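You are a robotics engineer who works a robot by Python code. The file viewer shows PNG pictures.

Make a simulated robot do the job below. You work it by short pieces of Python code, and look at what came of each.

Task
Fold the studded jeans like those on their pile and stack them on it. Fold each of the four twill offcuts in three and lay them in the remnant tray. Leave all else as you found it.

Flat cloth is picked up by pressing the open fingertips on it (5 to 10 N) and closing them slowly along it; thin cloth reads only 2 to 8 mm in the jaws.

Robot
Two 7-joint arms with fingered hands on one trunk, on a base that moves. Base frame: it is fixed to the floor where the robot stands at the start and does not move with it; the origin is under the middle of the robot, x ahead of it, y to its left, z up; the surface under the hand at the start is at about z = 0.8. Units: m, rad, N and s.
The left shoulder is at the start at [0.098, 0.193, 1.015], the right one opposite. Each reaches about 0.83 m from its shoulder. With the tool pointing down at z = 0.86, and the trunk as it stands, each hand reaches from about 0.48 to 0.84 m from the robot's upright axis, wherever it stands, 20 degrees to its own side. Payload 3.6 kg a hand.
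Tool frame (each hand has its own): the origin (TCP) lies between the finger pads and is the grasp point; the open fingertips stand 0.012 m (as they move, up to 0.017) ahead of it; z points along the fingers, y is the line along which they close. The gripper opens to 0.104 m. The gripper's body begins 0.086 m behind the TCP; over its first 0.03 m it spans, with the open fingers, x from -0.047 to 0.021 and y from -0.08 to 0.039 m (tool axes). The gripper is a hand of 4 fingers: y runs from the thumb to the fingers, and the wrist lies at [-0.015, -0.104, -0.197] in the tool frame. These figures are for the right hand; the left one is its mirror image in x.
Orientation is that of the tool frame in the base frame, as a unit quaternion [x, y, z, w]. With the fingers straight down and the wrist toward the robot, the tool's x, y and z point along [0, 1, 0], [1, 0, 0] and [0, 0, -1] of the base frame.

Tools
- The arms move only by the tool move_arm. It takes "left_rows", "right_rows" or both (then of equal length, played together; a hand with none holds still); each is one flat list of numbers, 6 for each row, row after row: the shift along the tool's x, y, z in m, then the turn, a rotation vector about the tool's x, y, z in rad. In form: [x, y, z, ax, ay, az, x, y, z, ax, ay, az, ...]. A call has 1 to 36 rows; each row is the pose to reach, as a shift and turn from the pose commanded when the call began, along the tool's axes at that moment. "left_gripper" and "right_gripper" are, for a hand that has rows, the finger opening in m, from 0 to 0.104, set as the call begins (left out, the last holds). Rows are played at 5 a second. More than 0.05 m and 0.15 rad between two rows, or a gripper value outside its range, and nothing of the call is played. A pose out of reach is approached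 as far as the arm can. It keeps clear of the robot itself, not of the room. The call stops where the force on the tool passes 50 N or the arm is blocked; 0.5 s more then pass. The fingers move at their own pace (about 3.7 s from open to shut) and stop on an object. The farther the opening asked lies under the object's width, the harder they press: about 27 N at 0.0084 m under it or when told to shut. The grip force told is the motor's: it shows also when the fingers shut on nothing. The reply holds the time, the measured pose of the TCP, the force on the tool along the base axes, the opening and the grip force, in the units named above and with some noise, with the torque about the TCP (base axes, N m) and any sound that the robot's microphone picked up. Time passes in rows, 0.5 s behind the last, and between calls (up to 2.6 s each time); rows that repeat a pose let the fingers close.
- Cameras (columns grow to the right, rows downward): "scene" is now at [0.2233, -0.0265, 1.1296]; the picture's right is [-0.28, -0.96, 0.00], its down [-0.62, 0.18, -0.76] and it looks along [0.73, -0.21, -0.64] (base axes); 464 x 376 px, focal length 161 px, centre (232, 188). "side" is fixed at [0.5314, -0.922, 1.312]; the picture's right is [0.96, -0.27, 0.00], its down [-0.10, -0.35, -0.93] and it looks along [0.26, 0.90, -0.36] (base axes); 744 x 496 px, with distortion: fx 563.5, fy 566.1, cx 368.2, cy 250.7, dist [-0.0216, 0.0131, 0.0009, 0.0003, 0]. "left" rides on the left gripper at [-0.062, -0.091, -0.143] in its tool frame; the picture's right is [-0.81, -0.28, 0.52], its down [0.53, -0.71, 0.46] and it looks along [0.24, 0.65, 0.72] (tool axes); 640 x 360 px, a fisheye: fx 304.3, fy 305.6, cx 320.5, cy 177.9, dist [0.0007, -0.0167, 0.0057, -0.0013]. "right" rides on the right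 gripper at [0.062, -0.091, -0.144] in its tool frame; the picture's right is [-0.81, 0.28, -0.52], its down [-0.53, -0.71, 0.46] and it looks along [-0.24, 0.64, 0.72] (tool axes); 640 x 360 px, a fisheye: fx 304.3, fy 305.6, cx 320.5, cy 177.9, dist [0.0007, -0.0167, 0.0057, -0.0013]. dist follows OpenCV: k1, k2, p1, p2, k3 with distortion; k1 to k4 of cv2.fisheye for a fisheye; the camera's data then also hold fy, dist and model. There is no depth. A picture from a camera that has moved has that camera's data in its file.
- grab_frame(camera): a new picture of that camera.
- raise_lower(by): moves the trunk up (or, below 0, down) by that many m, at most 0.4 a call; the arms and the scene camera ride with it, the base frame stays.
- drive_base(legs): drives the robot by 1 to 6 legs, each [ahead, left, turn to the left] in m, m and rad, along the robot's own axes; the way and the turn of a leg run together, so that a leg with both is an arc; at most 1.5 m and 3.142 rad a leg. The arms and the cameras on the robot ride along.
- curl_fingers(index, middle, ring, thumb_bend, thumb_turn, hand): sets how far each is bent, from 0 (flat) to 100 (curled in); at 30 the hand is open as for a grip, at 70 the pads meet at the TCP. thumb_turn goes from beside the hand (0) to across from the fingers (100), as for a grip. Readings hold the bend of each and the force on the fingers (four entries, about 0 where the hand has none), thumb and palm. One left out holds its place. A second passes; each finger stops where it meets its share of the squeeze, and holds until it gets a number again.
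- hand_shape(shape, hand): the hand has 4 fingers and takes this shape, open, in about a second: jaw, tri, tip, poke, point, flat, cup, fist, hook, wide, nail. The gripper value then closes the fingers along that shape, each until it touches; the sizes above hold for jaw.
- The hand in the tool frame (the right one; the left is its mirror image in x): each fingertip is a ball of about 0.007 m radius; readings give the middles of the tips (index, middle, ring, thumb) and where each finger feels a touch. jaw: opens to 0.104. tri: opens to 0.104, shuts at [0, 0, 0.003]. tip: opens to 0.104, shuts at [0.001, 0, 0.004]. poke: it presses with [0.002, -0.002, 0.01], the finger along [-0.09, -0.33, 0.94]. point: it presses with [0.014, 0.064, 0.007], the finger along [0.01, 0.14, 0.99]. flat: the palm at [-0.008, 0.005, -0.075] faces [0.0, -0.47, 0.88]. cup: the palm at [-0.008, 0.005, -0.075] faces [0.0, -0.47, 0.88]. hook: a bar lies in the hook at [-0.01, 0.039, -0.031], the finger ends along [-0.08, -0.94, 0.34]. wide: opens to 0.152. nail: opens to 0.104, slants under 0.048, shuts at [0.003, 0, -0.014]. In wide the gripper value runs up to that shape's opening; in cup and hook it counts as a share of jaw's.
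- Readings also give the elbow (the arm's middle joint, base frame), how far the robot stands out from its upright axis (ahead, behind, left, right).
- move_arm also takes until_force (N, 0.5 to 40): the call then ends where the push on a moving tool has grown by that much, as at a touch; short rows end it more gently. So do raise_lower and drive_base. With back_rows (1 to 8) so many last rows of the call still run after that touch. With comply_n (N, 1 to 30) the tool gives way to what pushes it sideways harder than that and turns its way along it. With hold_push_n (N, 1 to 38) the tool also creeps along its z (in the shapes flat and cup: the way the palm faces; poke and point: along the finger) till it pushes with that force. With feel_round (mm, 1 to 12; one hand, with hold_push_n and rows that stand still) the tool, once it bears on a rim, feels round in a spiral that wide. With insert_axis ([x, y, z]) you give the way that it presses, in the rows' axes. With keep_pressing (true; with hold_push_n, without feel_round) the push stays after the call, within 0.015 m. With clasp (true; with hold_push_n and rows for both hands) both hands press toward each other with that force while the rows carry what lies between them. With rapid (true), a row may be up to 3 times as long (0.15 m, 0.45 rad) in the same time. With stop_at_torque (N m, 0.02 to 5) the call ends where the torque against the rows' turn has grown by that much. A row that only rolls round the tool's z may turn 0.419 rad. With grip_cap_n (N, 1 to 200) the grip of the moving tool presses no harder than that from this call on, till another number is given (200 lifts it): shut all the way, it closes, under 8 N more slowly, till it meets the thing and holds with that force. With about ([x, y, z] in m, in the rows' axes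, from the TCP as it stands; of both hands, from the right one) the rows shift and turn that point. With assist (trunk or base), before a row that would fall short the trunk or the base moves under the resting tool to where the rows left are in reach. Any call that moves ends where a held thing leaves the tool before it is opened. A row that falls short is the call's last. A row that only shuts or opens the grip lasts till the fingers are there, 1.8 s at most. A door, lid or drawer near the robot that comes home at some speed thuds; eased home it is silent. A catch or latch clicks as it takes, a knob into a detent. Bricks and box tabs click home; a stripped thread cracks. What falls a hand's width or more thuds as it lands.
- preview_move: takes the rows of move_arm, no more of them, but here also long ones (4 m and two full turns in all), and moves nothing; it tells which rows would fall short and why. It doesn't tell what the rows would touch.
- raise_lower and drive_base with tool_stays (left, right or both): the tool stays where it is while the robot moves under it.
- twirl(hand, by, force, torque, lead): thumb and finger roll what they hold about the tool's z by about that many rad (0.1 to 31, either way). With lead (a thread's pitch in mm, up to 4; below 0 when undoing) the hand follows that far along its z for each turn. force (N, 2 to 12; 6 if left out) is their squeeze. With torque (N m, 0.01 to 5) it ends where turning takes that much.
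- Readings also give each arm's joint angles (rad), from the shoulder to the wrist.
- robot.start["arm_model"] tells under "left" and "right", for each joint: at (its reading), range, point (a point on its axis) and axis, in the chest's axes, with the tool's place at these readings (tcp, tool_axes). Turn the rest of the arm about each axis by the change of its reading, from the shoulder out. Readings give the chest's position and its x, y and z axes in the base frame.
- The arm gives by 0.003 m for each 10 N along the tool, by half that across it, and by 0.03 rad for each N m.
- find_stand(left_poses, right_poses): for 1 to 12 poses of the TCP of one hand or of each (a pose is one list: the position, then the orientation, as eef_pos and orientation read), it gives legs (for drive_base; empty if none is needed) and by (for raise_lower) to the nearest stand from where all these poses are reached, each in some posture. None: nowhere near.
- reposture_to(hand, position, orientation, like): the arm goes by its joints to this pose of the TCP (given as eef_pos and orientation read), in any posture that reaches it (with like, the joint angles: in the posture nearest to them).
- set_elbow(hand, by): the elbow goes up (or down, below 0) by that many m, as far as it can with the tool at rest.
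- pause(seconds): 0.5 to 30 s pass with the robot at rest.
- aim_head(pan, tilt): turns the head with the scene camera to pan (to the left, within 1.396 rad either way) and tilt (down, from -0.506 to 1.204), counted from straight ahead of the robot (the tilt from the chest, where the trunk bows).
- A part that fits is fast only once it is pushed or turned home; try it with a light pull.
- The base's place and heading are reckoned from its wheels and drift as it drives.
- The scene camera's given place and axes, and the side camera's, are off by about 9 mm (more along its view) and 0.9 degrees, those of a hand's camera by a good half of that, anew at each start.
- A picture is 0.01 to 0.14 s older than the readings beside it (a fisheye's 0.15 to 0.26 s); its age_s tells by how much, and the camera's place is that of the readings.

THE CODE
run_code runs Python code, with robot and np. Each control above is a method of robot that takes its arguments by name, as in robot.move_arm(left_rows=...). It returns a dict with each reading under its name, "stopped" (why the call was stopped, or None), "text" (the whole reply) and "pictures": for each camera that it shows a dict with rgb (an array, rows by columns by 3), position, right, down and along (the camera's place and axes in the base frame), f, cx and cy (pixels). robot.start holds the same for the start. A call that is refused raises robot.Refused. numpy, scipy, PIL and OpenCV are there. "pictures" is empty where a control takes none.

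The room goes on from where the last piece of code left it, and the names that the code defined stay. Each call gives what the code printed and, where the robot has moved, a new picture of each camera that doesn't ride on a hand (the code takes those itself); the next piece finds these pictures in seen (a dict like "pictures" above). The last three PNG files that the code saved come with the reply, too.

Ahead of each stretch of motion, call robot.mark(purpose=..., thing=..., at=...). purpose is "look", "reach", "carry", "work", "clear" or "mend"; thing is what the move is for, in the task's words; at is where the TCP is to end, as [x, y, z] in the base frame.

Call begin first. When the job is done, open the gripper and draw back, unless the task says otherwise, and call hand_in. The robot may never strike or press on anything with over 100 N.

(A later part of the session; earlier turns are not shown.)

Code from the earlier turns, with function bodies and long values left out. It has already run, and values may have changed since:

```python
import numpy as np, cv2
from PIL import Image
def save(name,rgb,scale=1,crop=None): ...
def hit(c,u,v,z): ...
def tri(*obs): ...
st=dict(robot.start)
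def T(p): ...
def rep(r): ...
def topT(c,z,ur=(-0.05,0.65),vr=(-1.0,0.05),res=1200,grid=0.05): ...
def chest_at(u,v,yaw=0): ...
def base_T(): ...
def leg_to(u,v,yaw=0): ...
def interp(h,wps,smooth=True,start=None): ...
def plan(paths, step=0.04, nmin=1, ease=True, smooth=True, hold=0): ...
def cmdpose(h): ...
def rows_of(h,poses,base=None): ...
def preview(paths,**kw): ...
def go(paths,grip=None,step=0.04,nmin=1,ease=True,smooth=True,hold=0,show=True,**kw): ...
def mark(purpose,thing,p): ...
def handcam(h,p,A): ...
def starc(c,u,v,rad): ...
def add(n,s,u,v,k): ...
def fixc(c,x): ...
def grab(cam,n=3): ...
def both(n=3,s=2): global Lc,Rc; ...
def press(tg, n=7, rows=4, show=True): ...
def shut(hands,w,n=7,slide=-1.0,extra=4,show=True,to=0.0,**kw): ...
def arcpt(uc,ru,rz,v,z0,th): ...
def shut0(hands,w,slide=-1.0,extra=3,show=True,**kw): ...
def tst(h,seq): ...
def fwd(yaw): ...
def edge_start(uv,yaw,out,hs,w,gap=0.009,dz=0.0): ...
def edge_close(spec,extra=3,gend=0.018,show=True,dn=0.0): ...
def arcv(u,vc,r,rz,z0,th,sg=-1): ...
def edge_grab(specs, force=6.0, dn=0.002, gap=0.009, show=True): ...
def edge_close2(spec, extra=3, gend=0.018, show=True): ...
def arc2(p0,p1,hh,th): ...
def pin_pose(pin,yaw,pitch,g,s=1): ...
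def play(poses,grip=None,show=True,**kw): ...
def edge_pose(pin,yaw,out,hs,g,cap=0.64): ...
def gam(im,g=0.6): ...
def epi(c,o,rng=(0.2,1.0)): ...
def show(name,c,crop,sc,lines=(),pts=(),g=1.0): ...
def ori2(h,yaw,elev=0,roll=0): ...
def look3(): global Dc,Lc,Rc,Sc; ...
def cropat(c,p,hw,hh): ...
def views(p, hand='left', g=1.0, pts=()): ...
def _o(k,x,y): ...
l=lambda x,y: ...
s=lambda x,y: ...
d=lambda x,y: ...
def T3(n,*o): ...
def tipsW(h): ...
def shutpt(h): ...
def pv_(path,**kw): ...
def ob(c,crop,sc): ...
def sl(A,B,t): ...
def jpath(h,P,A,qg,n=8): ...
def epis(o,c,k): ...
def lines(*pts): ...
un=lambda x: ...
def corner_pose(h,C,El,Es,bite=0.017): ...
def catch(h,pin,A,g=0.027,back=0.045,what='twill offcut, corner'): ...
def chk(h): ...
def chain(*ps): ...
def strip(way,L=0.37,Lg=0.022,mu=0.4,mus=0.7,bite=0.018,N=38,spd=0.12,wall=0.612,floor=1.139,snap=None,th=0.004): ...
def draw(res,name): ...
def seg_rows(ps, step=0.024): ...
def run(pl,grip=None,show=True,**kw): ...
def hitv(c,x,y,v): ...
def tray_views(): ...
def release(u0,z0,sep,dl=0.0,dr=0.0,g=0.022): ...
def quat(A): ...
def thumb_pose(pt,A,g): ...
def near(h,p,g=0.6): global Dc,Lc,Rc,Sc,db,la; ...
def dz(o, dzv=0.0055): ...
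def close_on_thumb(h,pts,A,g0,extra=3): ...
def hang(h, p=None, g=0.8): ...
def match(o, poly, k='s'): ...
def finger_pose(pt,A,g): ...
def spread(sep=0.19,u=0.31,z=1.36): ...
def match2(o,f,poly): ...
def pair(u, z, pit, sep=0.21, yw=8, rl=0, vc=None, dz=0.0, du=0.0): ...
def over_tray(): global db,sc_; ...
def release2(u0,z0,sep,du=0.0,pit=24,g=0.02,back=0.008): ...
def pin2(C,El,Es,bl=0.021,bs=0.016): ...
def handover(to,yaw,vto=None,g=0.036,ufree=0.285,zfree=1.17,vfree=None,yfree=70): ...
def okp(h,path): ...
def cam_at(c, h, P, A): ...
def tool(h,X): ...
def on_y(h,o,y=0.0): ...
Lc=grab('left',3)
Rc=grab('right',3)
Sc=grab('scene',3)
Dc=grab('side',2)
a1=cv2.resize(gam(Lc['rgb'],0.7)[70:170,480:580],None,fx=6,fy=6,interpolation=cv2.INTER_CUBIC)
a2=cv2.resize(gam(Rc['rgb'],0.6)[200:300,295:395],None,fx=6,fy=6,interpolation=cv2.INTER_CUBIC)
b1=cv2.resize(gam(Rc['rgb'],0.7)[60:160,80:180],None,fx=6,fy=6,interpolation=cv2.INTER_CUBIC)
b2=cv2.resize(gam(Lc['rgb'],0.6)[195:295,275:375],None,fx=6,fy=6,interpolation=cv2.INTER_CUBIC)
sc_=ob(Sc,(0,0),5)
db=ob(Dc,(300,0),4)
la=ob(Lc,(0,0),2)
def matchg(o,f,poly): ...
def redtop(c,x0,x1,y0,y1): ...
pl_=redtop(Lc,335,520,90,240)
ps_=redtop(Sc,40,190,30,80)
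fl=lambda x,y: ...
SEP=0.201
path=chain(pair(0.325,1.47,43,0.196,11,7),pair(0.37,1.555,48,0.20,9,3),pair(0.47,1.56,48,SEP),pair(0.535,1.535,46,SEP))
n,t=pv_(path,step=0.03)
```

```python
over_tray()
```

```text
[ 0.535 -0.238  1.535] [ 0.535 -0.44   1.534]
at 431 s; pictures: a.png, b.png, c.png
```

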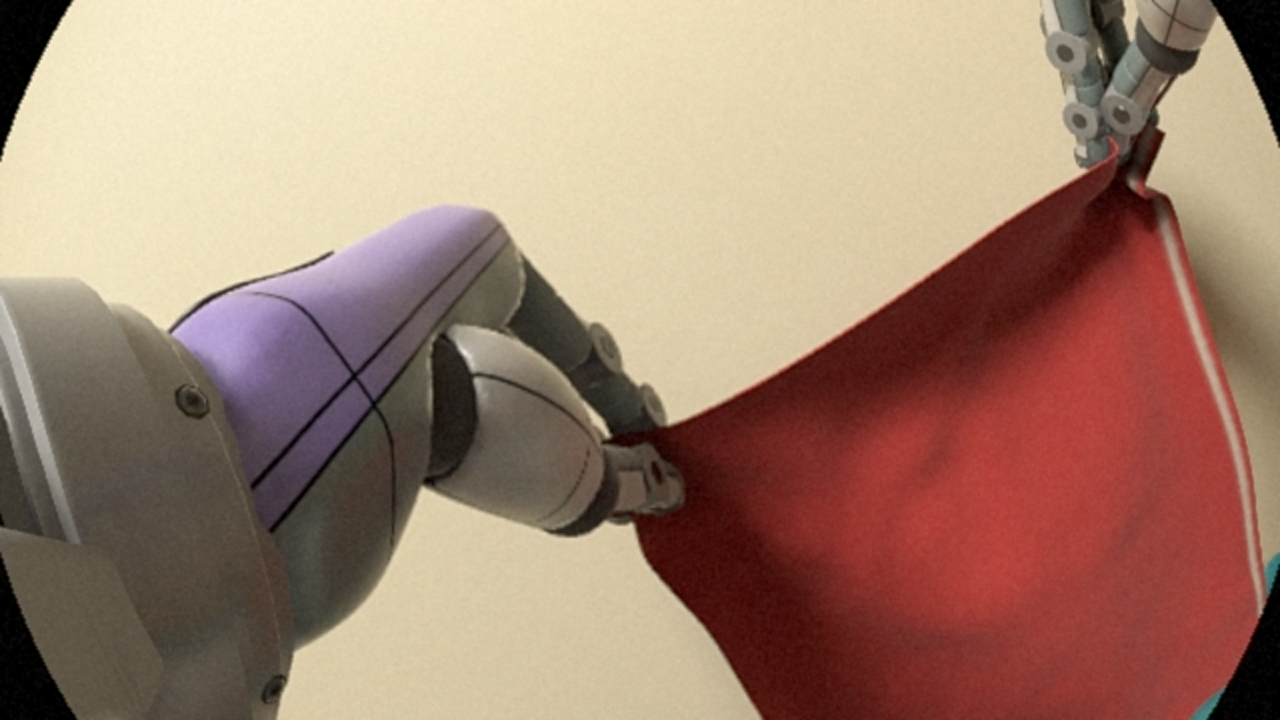

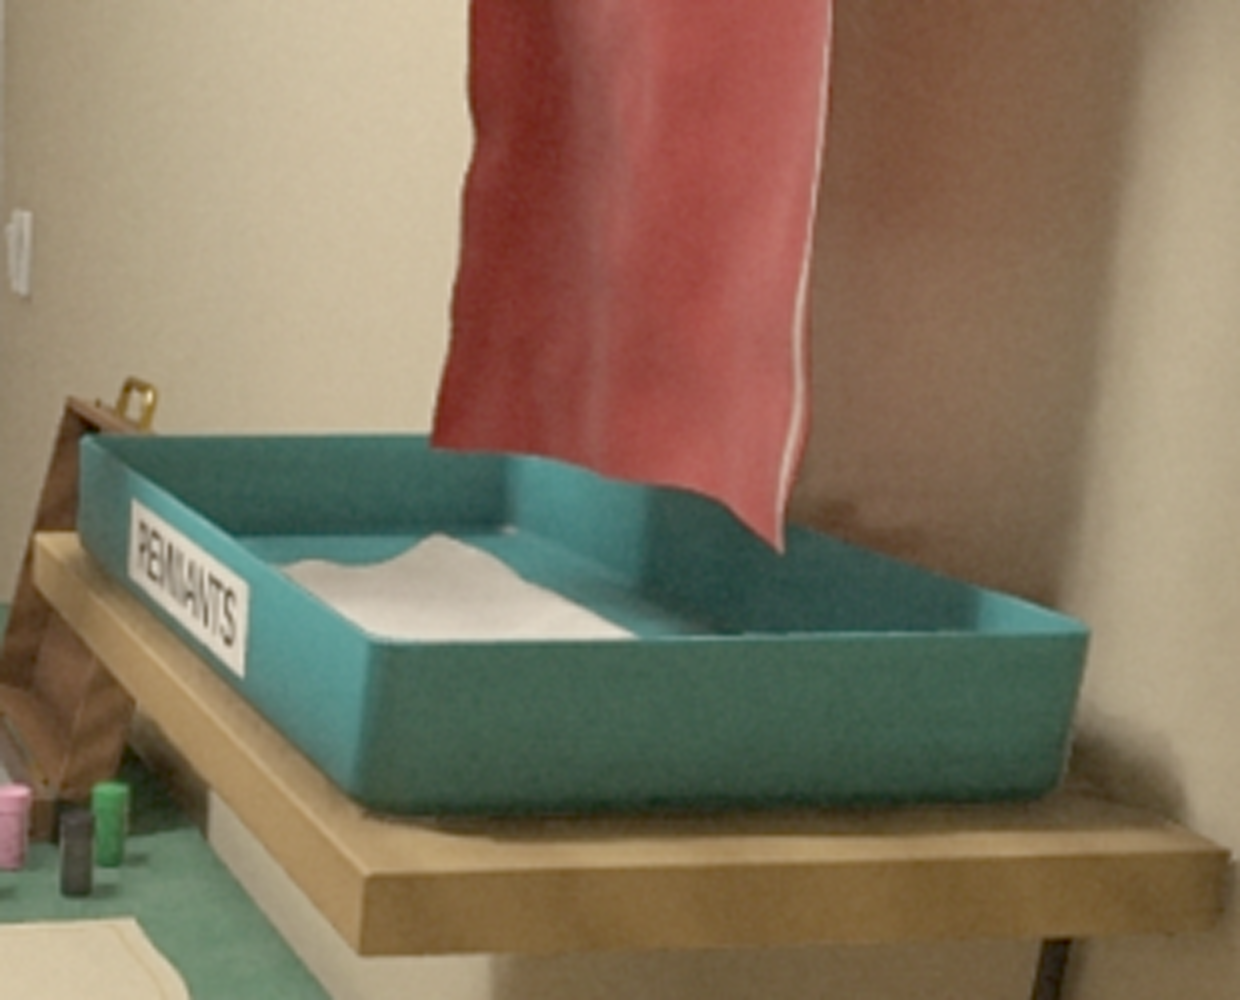

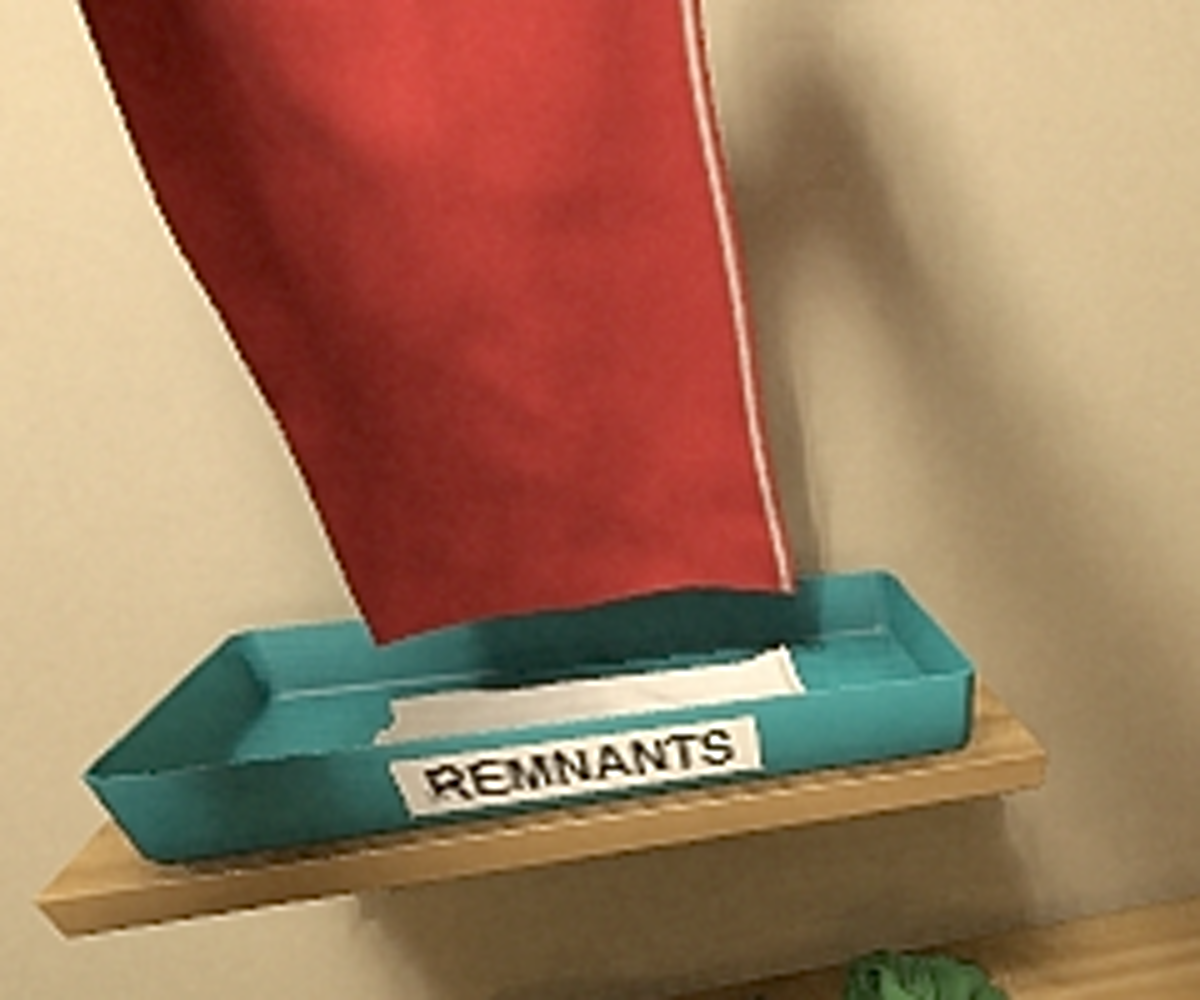

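```python
T3('bl',sc_(380,645),db(430,447)); T3('br',sc_(793,594),db(782,553))
T3('white far-left',sc_(393,702),db(440,535))
print('white',[T(hit(*sc_(*q),1.149)).round(3) for q in [(785,648),(600,682),(480,692),(393,702)]], [T(hit(*db(*q),1.149)).round(3) for q in [(630,632),(520,580)]])
for q in [(560,458),(620,480),(690,490)]: matchg(db(*q),sc_,[(380,645),(480,618),(580,605),(680,588),(793,594)])
print(T(hit(*db(440,535),1.16)),T(hitv(*db(440,535),-0.21)),T(hitv(*db(290,565),-0.21)))
```

```text
bl [ 0.536 -0.228  1.192] [0.0002, 0.0002]
br [ 0.561 -0.479  1.191] [0.0007, 0.0007]
white far-left [ 0.546 -0.218  1.154] [0.0004, 0.0004]
white [array([ 0.577, -0.471,  1.149]), array([ 0.552, -0.343,  1.149]), array([ 0.558, -0.267,  1.149]), array([ 0.557, -0.215,  1.149])] [array([ 0.556, -0.389,  1.149]), array([ 0.553, -0.292,  1.149])]
[ 0.537 -0.359  1.204] 0.0 [604. 601.]
[ 0.586 -0.299  1.188] 0.0 [517. 613.]
[ 0.567 -0.4    1.199] 0.0 [672. 589.]
[ 0.53381914 -0.25287029  1.16      ] [ 0.54917549 -0.21        1.15260382] [ 0.48519739 -0.21        1.14121651]
at 431 s; pictures: none, as the robot has not moved
```

```python
pl=seg_rows([pair(0.543,1.497,45,SEP,du=0.004),pair(0.436,1.389,38,SEP,du=0.002),pair(0.558,1.262,30,SEP)],0.022)
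print(len(pl['left']))
mark('work','twill offcut (red), fold in three',pl['right'][-1][0]); run(pl)
```

```text
21
t 436.1 stopped: None
  left uvz [ 0.555 -0.241  1.265] F [-1.0, 1.1, -0.1] w 0.0 g 27.0 q [1.74, 0.4, -0.75, 1.28, 0.6, -1.16, 0.45] elb [ 0.17 -0.08  1.22]
  right uvz [ 0.555 -0.442  1.264] F [-0.4, -1.3, 0.7] w 0.0 g 26.9 q [2.19, 0.44, -1.59, 1.25, 0.92, -0.89, 0.94] elb [ 0.16 -0.67  1.33]
   ["left joints allow a turn about the tool's z of: [1.047, -1.396]", "right joints allow a turn about the tool's z of: [1.222, -1.047]"]
at 436 s; pictures: scene, side
```

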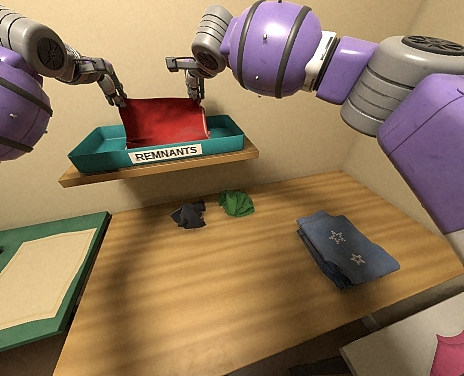

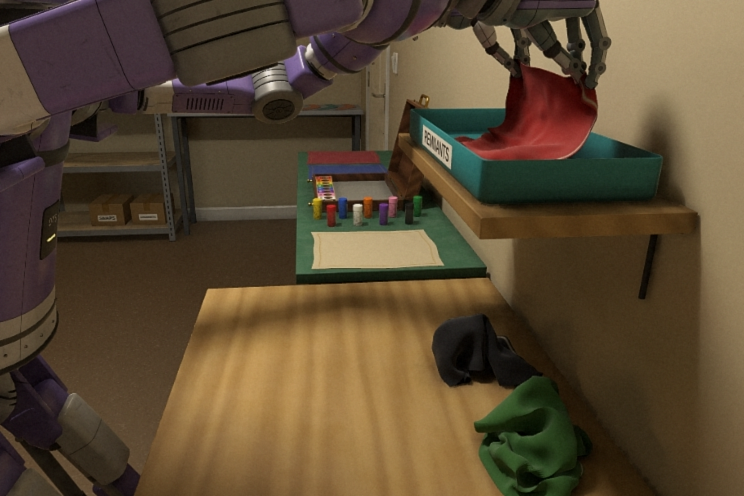

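```python
tray_views()
```

```text
at 439 s; pictures: a.png, b.png, c.png
```

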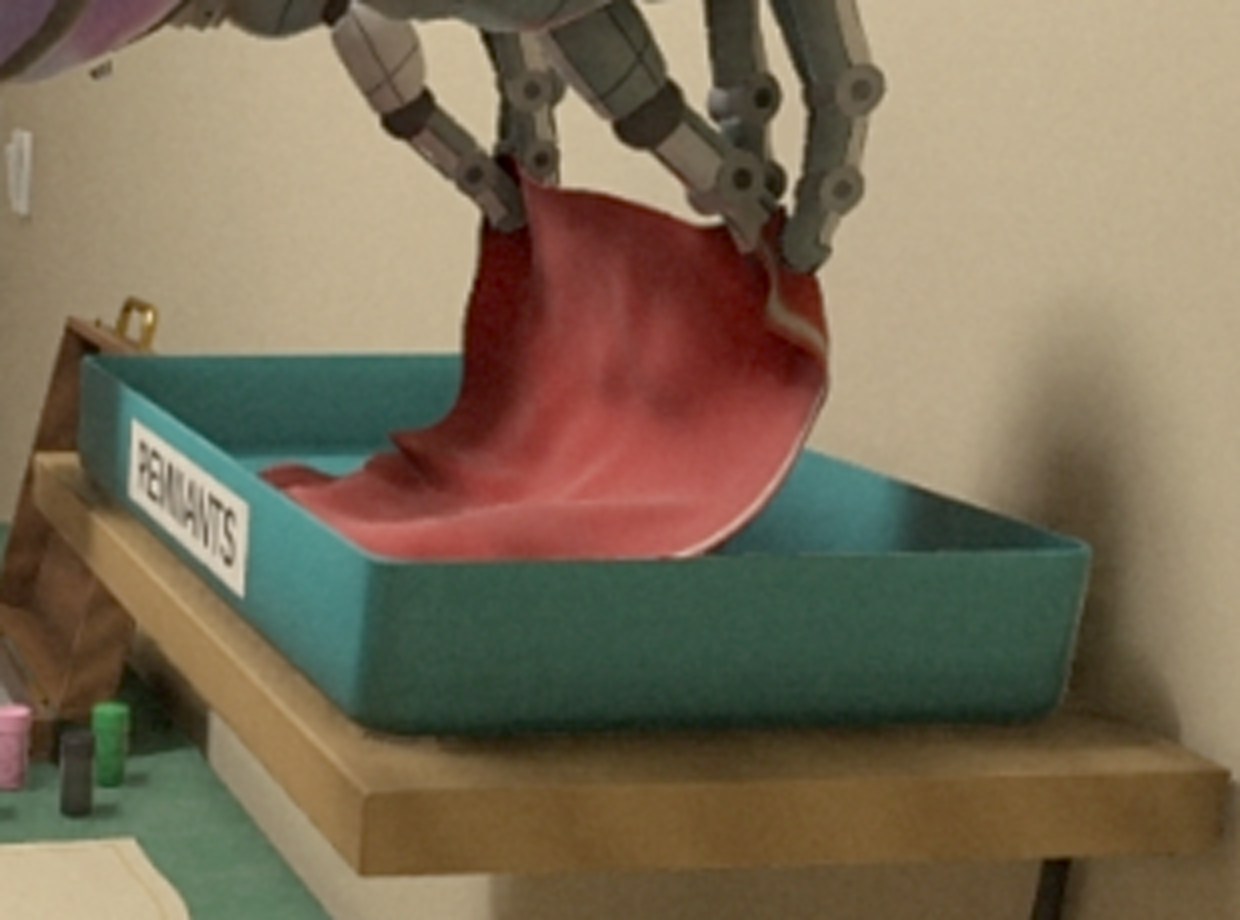

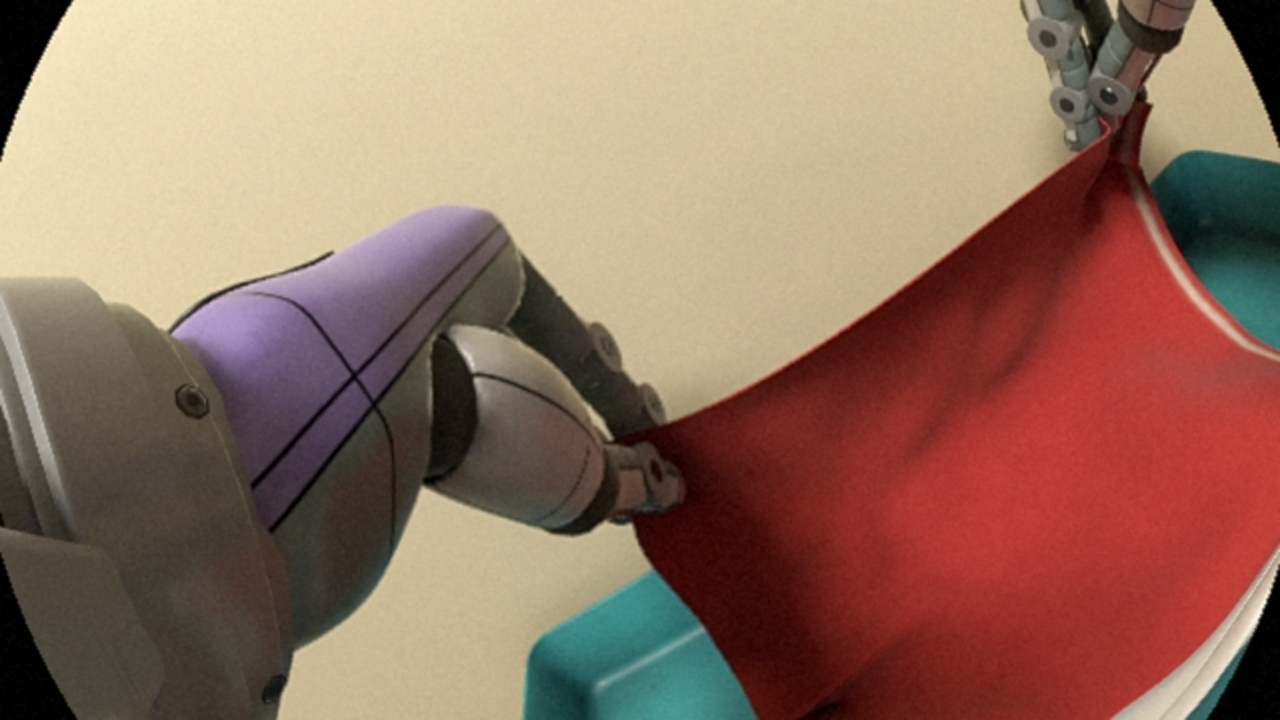

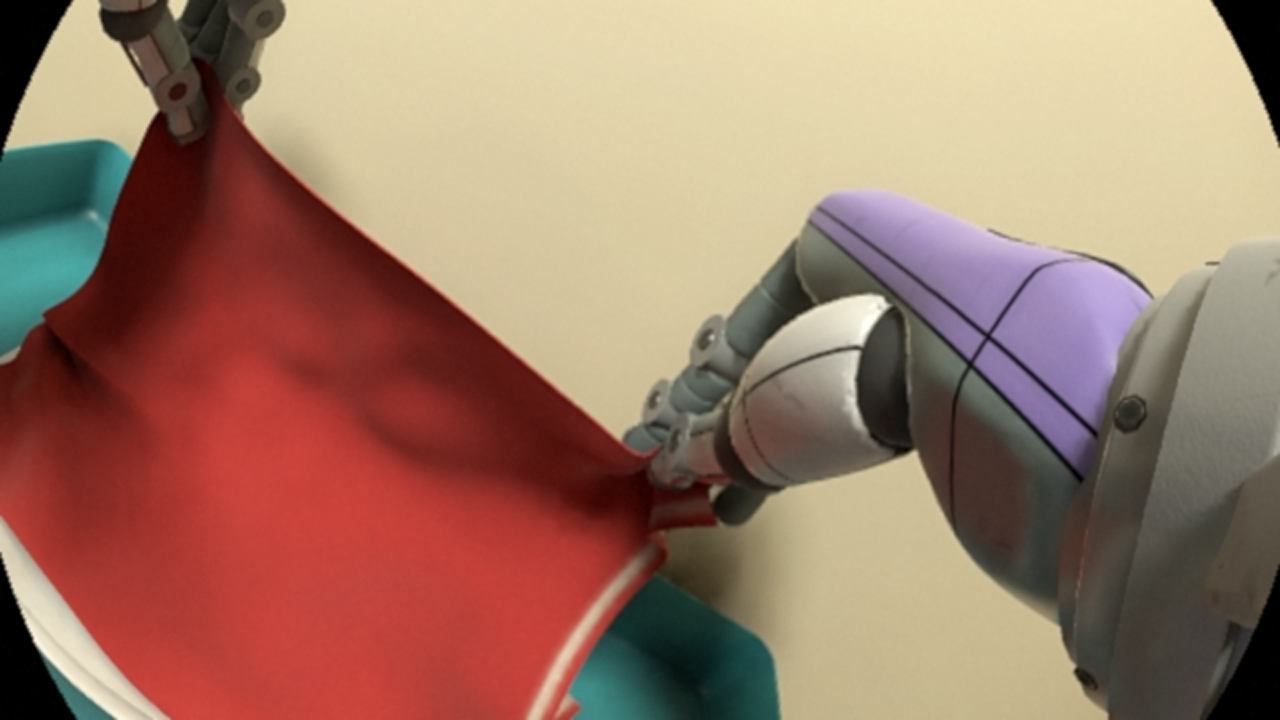

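```python
Rc=grab('right',3); Dc=grab('side',4); Sc=grab('scene',3); Lc=grab('left',3)
la=ob(Lc,(0,0),2); ra=ob(Rc,(0,0),2); db=ob(Dc,(390,20),4)
print('near fold',[T(hit(*o,1.157)).round(3) for o in [la(1115,715),la(1200,640),la(1270,552),ra(0,515),ra(60,615),ra(140,715)]])
print('white near',[T(hit(*o,1.145)).round(3) for o in [la(1205,718),la(1270,610),ra(30,630),ra(115,712)]])
T3('kink',ra(45,315),db(392,437)); T3('kink2',ra(95,268),db(455,408))
print('first layer corner',T(hit(*ra(580,708),1.15)).round(3))
show('a.png',Rc,(0,100,160,300),6,g=0.7); show('b.png',Dc,(440,80,600,170),8,g=0.6); show('c.png',Sc,(110,85,230,165),10,g=0.7)
```

```text
near fold [array([ 0.458, -0.318,  1.157]), array([ 0.457, -0.352,  1.157]), array([ 0.458, -0.39 ,  1.157]), array([ 0.458, -0.28 ,  1.157]), array([ 0.453, -0.319,  1.157]), array([ 0.449, -0.357,  1.157])]
white near [array([ 0.438, -0.341,  1.145]), array([ 0.447, -0.38 ,  1.145]), array([ 0.444, -0.311,  1.145]), array([ 0.446, -0.348,  1.145])]
kink [ 0.528 -0.211  1.161] [0.0001, 0.0001]
kink2 [ 0.557 -0.207  1.172] [0.0016, 0.0016]
first layer corner [ 0.557 -0.487  1.15 ]
at 442 s; pictures: a.png, b.png, c.png
```

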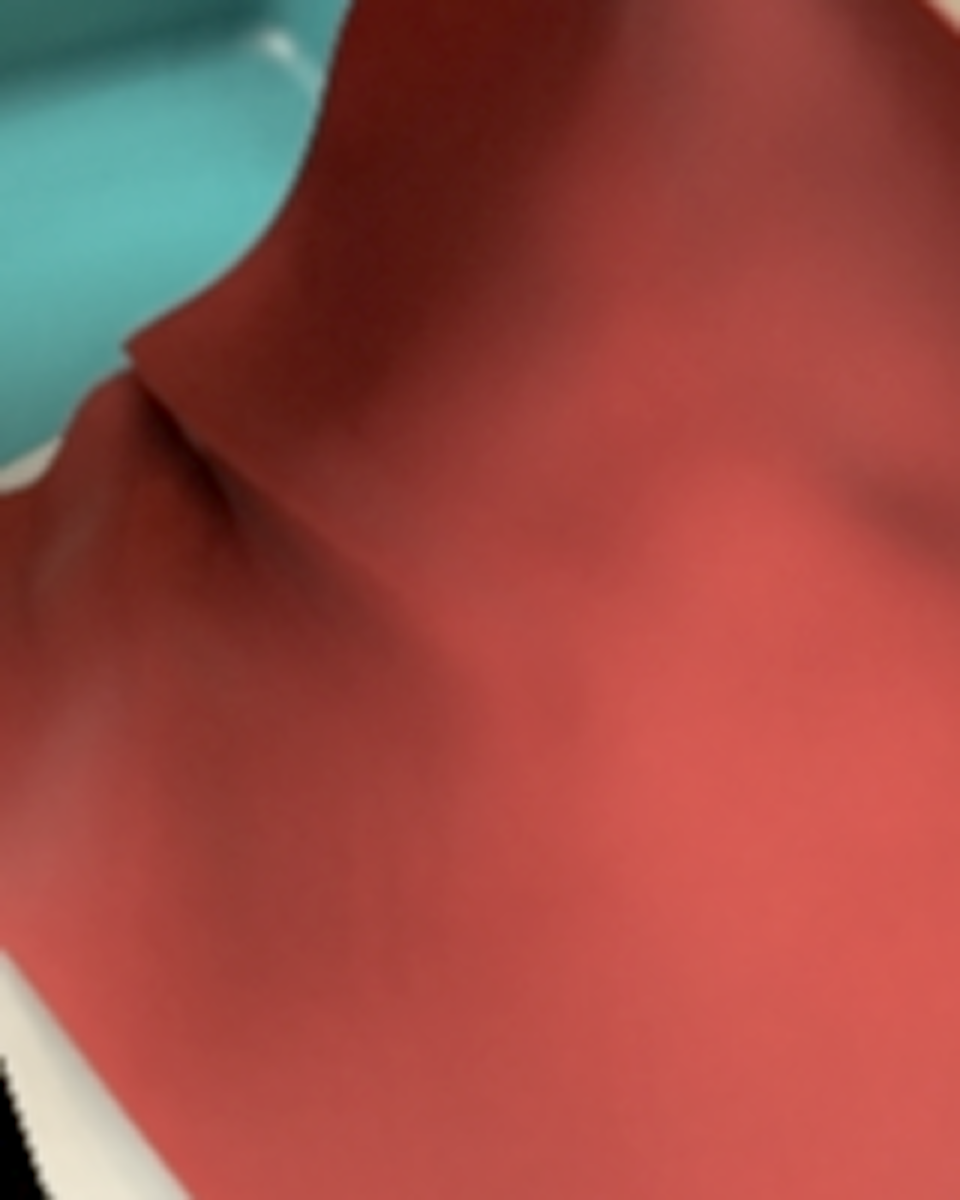

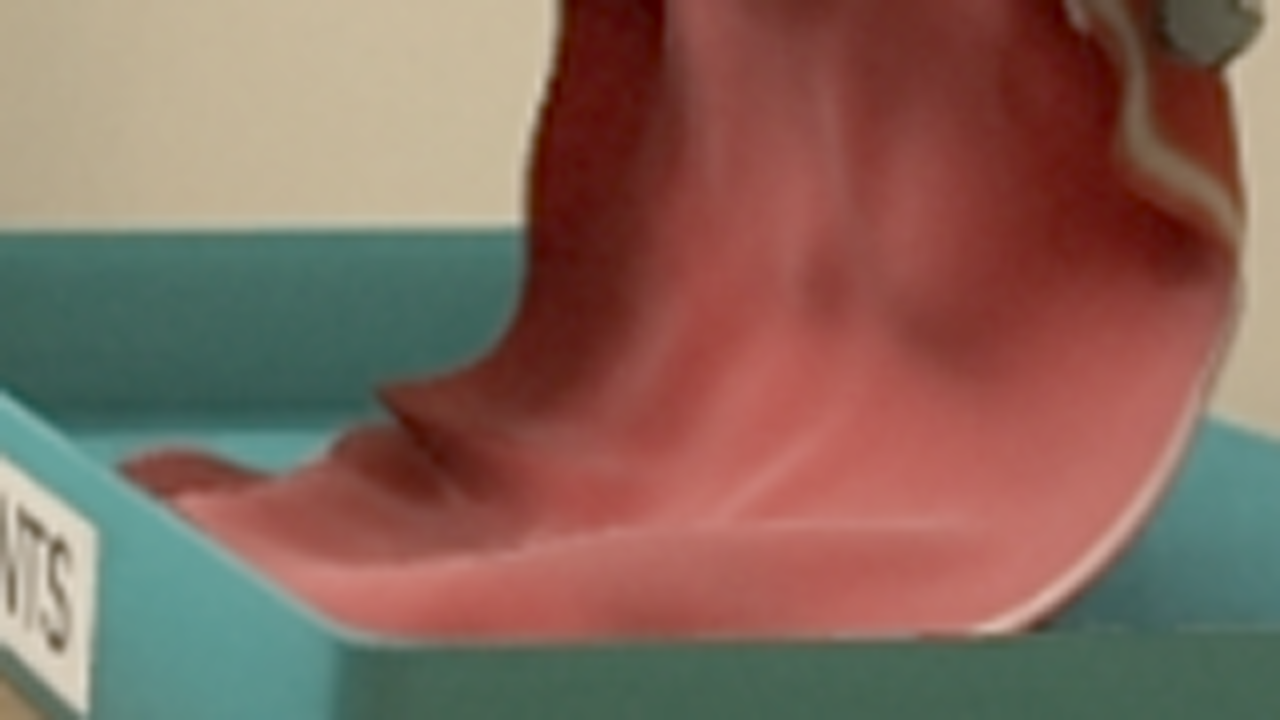

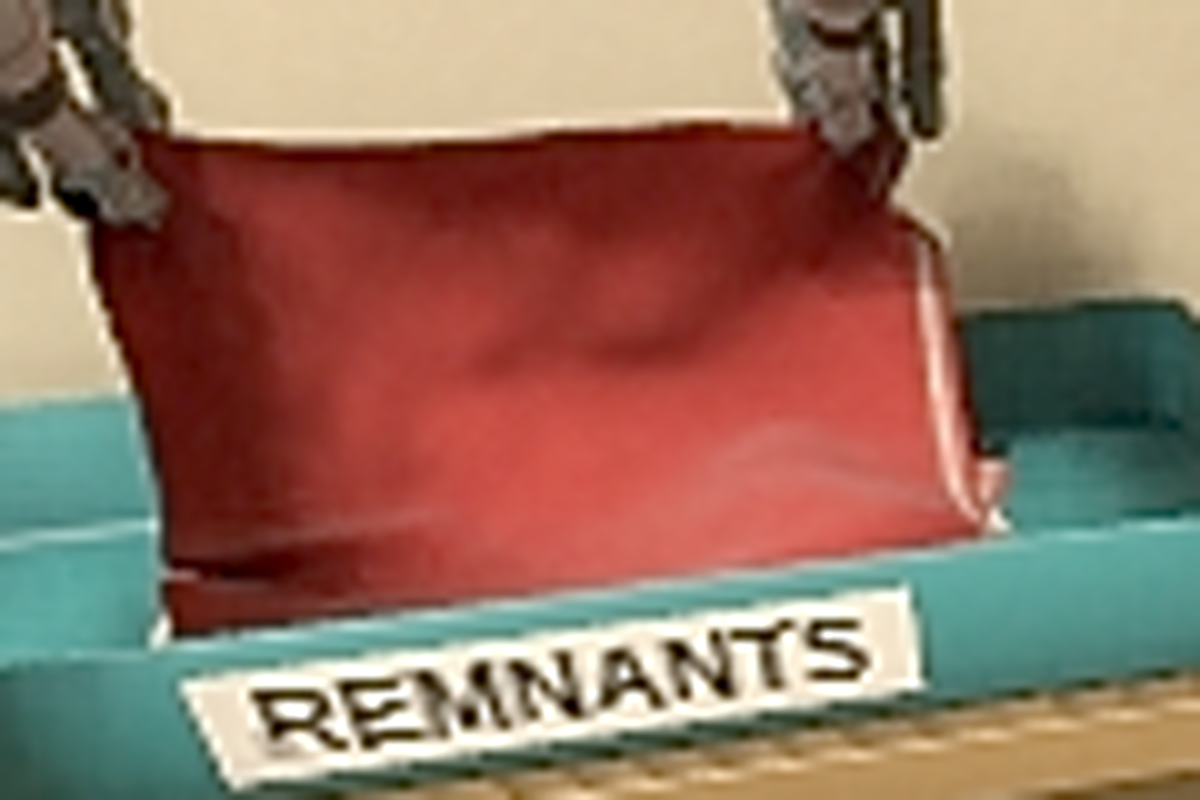

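```python
ps=[pair(0.577,1.276,30,SEP,dz=0.007,du=0.005)]
pl=seg_rows(ps,0.012); mark('work','twill offcut (red), fold in three',pl['right'][-1][0]); run(pl)
look3(); show('a.png',Dc,(440,50,630,180),7,g=0.6); save('b.png',gam(Rc['rgb'],0.9),2)
```

```text
t 443.1 stopped: None
  left uvz [ 0.581 -0.239  1.286] F [-1.2, 1.1, 0.0] w 0.0 g 27.2 q [1.84, 0.32, -0.74, 1.06, 0.63, -1.1, 0.35] elb [ 0.17 -0.1   1.25]
  right uvz [ 0.571 -0.44   1.273] F [-0.1, -0.2, -0.5] w 0.0 g 26.9 q [2.19, 0.39, -1.57, 1.13, 0.97, -0.85, 0.86] elb [ 0.16 -0.66  1.33]
   ["left joints allow a turn about the tool's z of: [0.698, -1.222]", "right joints allow a turn about the tool's z of: [1.222, -0.873]"]
at 443 s; pictures: scene, side, a.png, b.png
```

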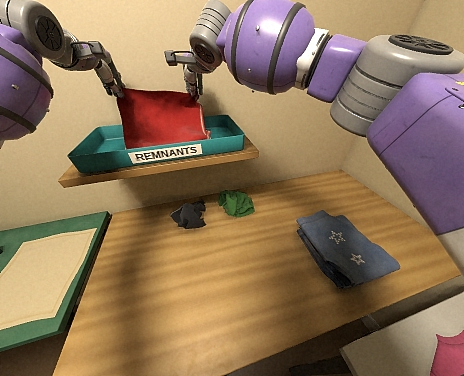

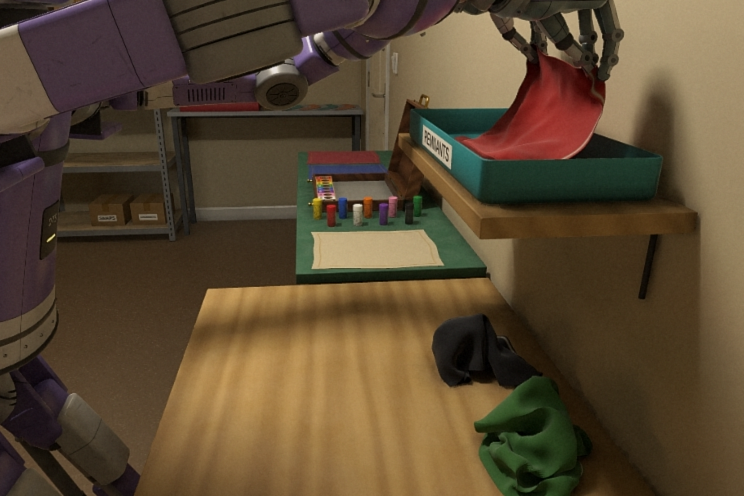

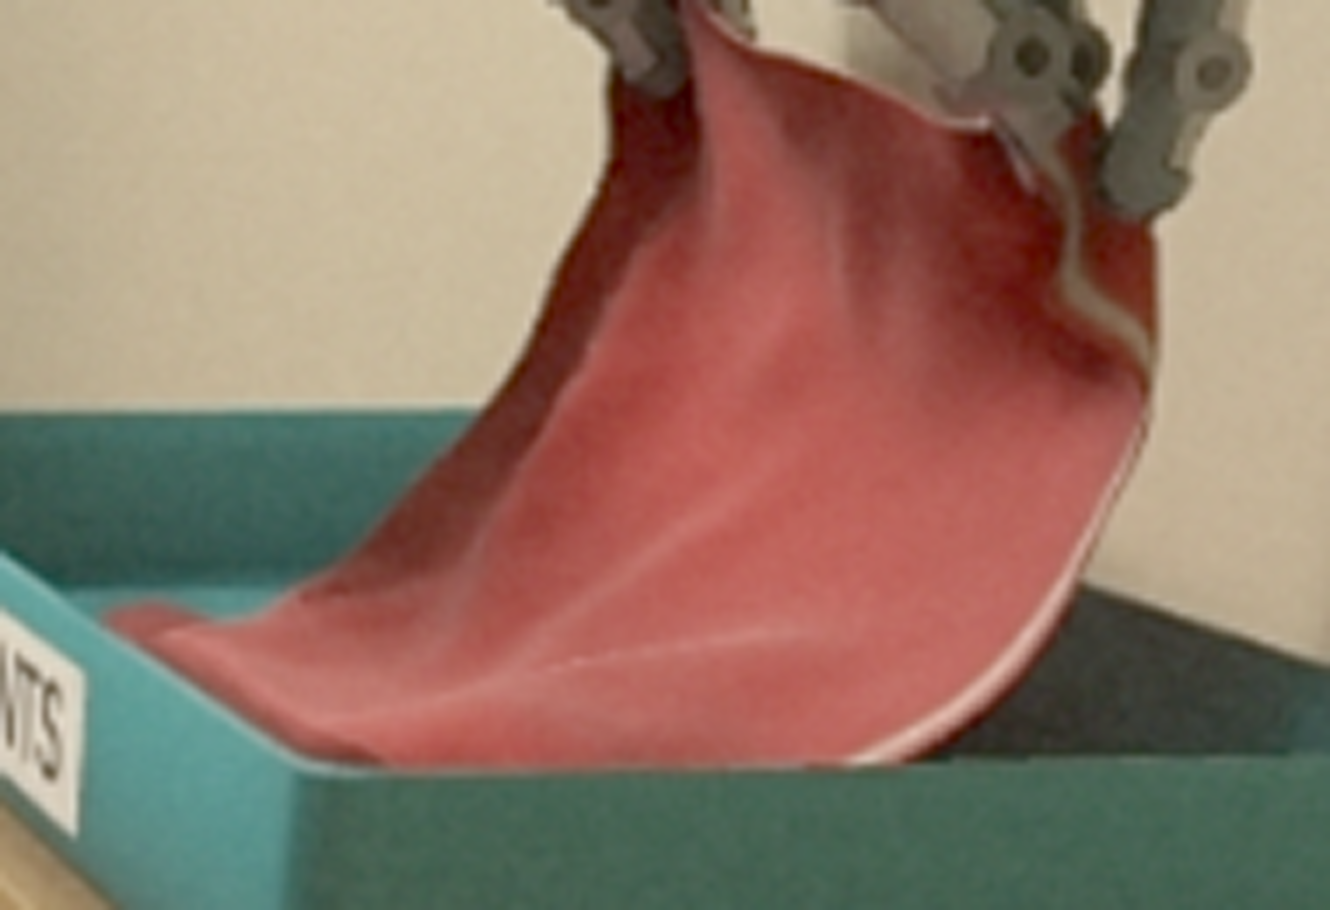

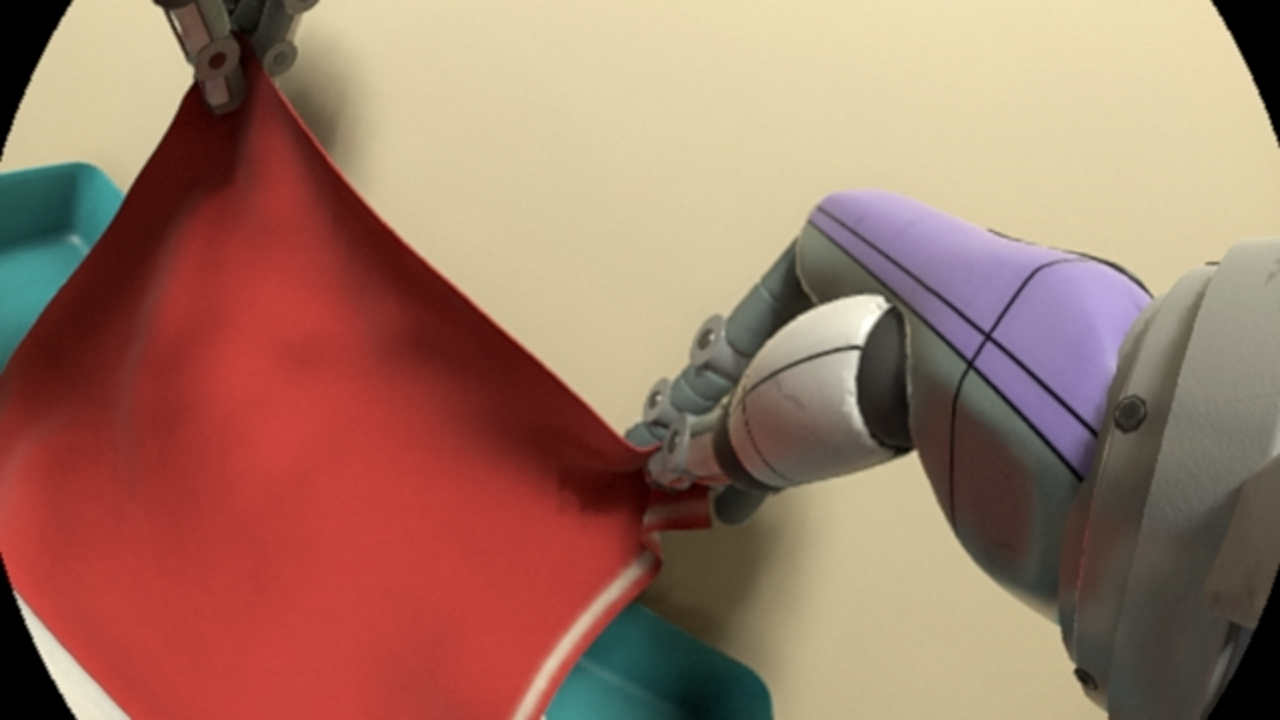

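```python
ps=[pair(0.578,1.254,29,SEP,dz=0.002,du=0.003),pair(0.53,1.218,27,SEP,du=0.002),pair(0.478,1.184,24,SEP,du=0.0)]
path=chain(*ps); n,t=pv_(path,step=0.018); print(n,t)
mark('work','twill offcut (red), fold in three',path['right'][-1][0]); go(path,step=0.018)
tray_views()
```

```text
10 every row is in reach
t 448.5 stopped: None
  left uvz [ 0.476 -0.239  1.186] F [-0.3, 1.1, -0.2] w 0.0 g 27.5 q [1.54, 0.57, -0.76, 1.7, 0.61, -1.33, 0.62] elb [ 0.14 -0.03  1.17]
  right uvz [ 0.476 -0.44   1.187] F [0.6, 0.0, 0.2] w 0.0 g 26.7 q [2.13, 0.61, -1.61, 1.68, 0.81, -1.05, 1.17] elb [ 0.14 -0.72  1.3 ]
   ["left joints allow a turn about the tool's z of: [1.92, -1.222]", "right joints allow a turn about the tool's z of: [2.094, -1.92]"]
  err left [-0.0001  0.0005 -0.001 ] 0.004
  err right [-0.0001  0.0003 -0.0002] 0.004
at 449 s; pictures: scene, side, a.png, b.png, c.png
```

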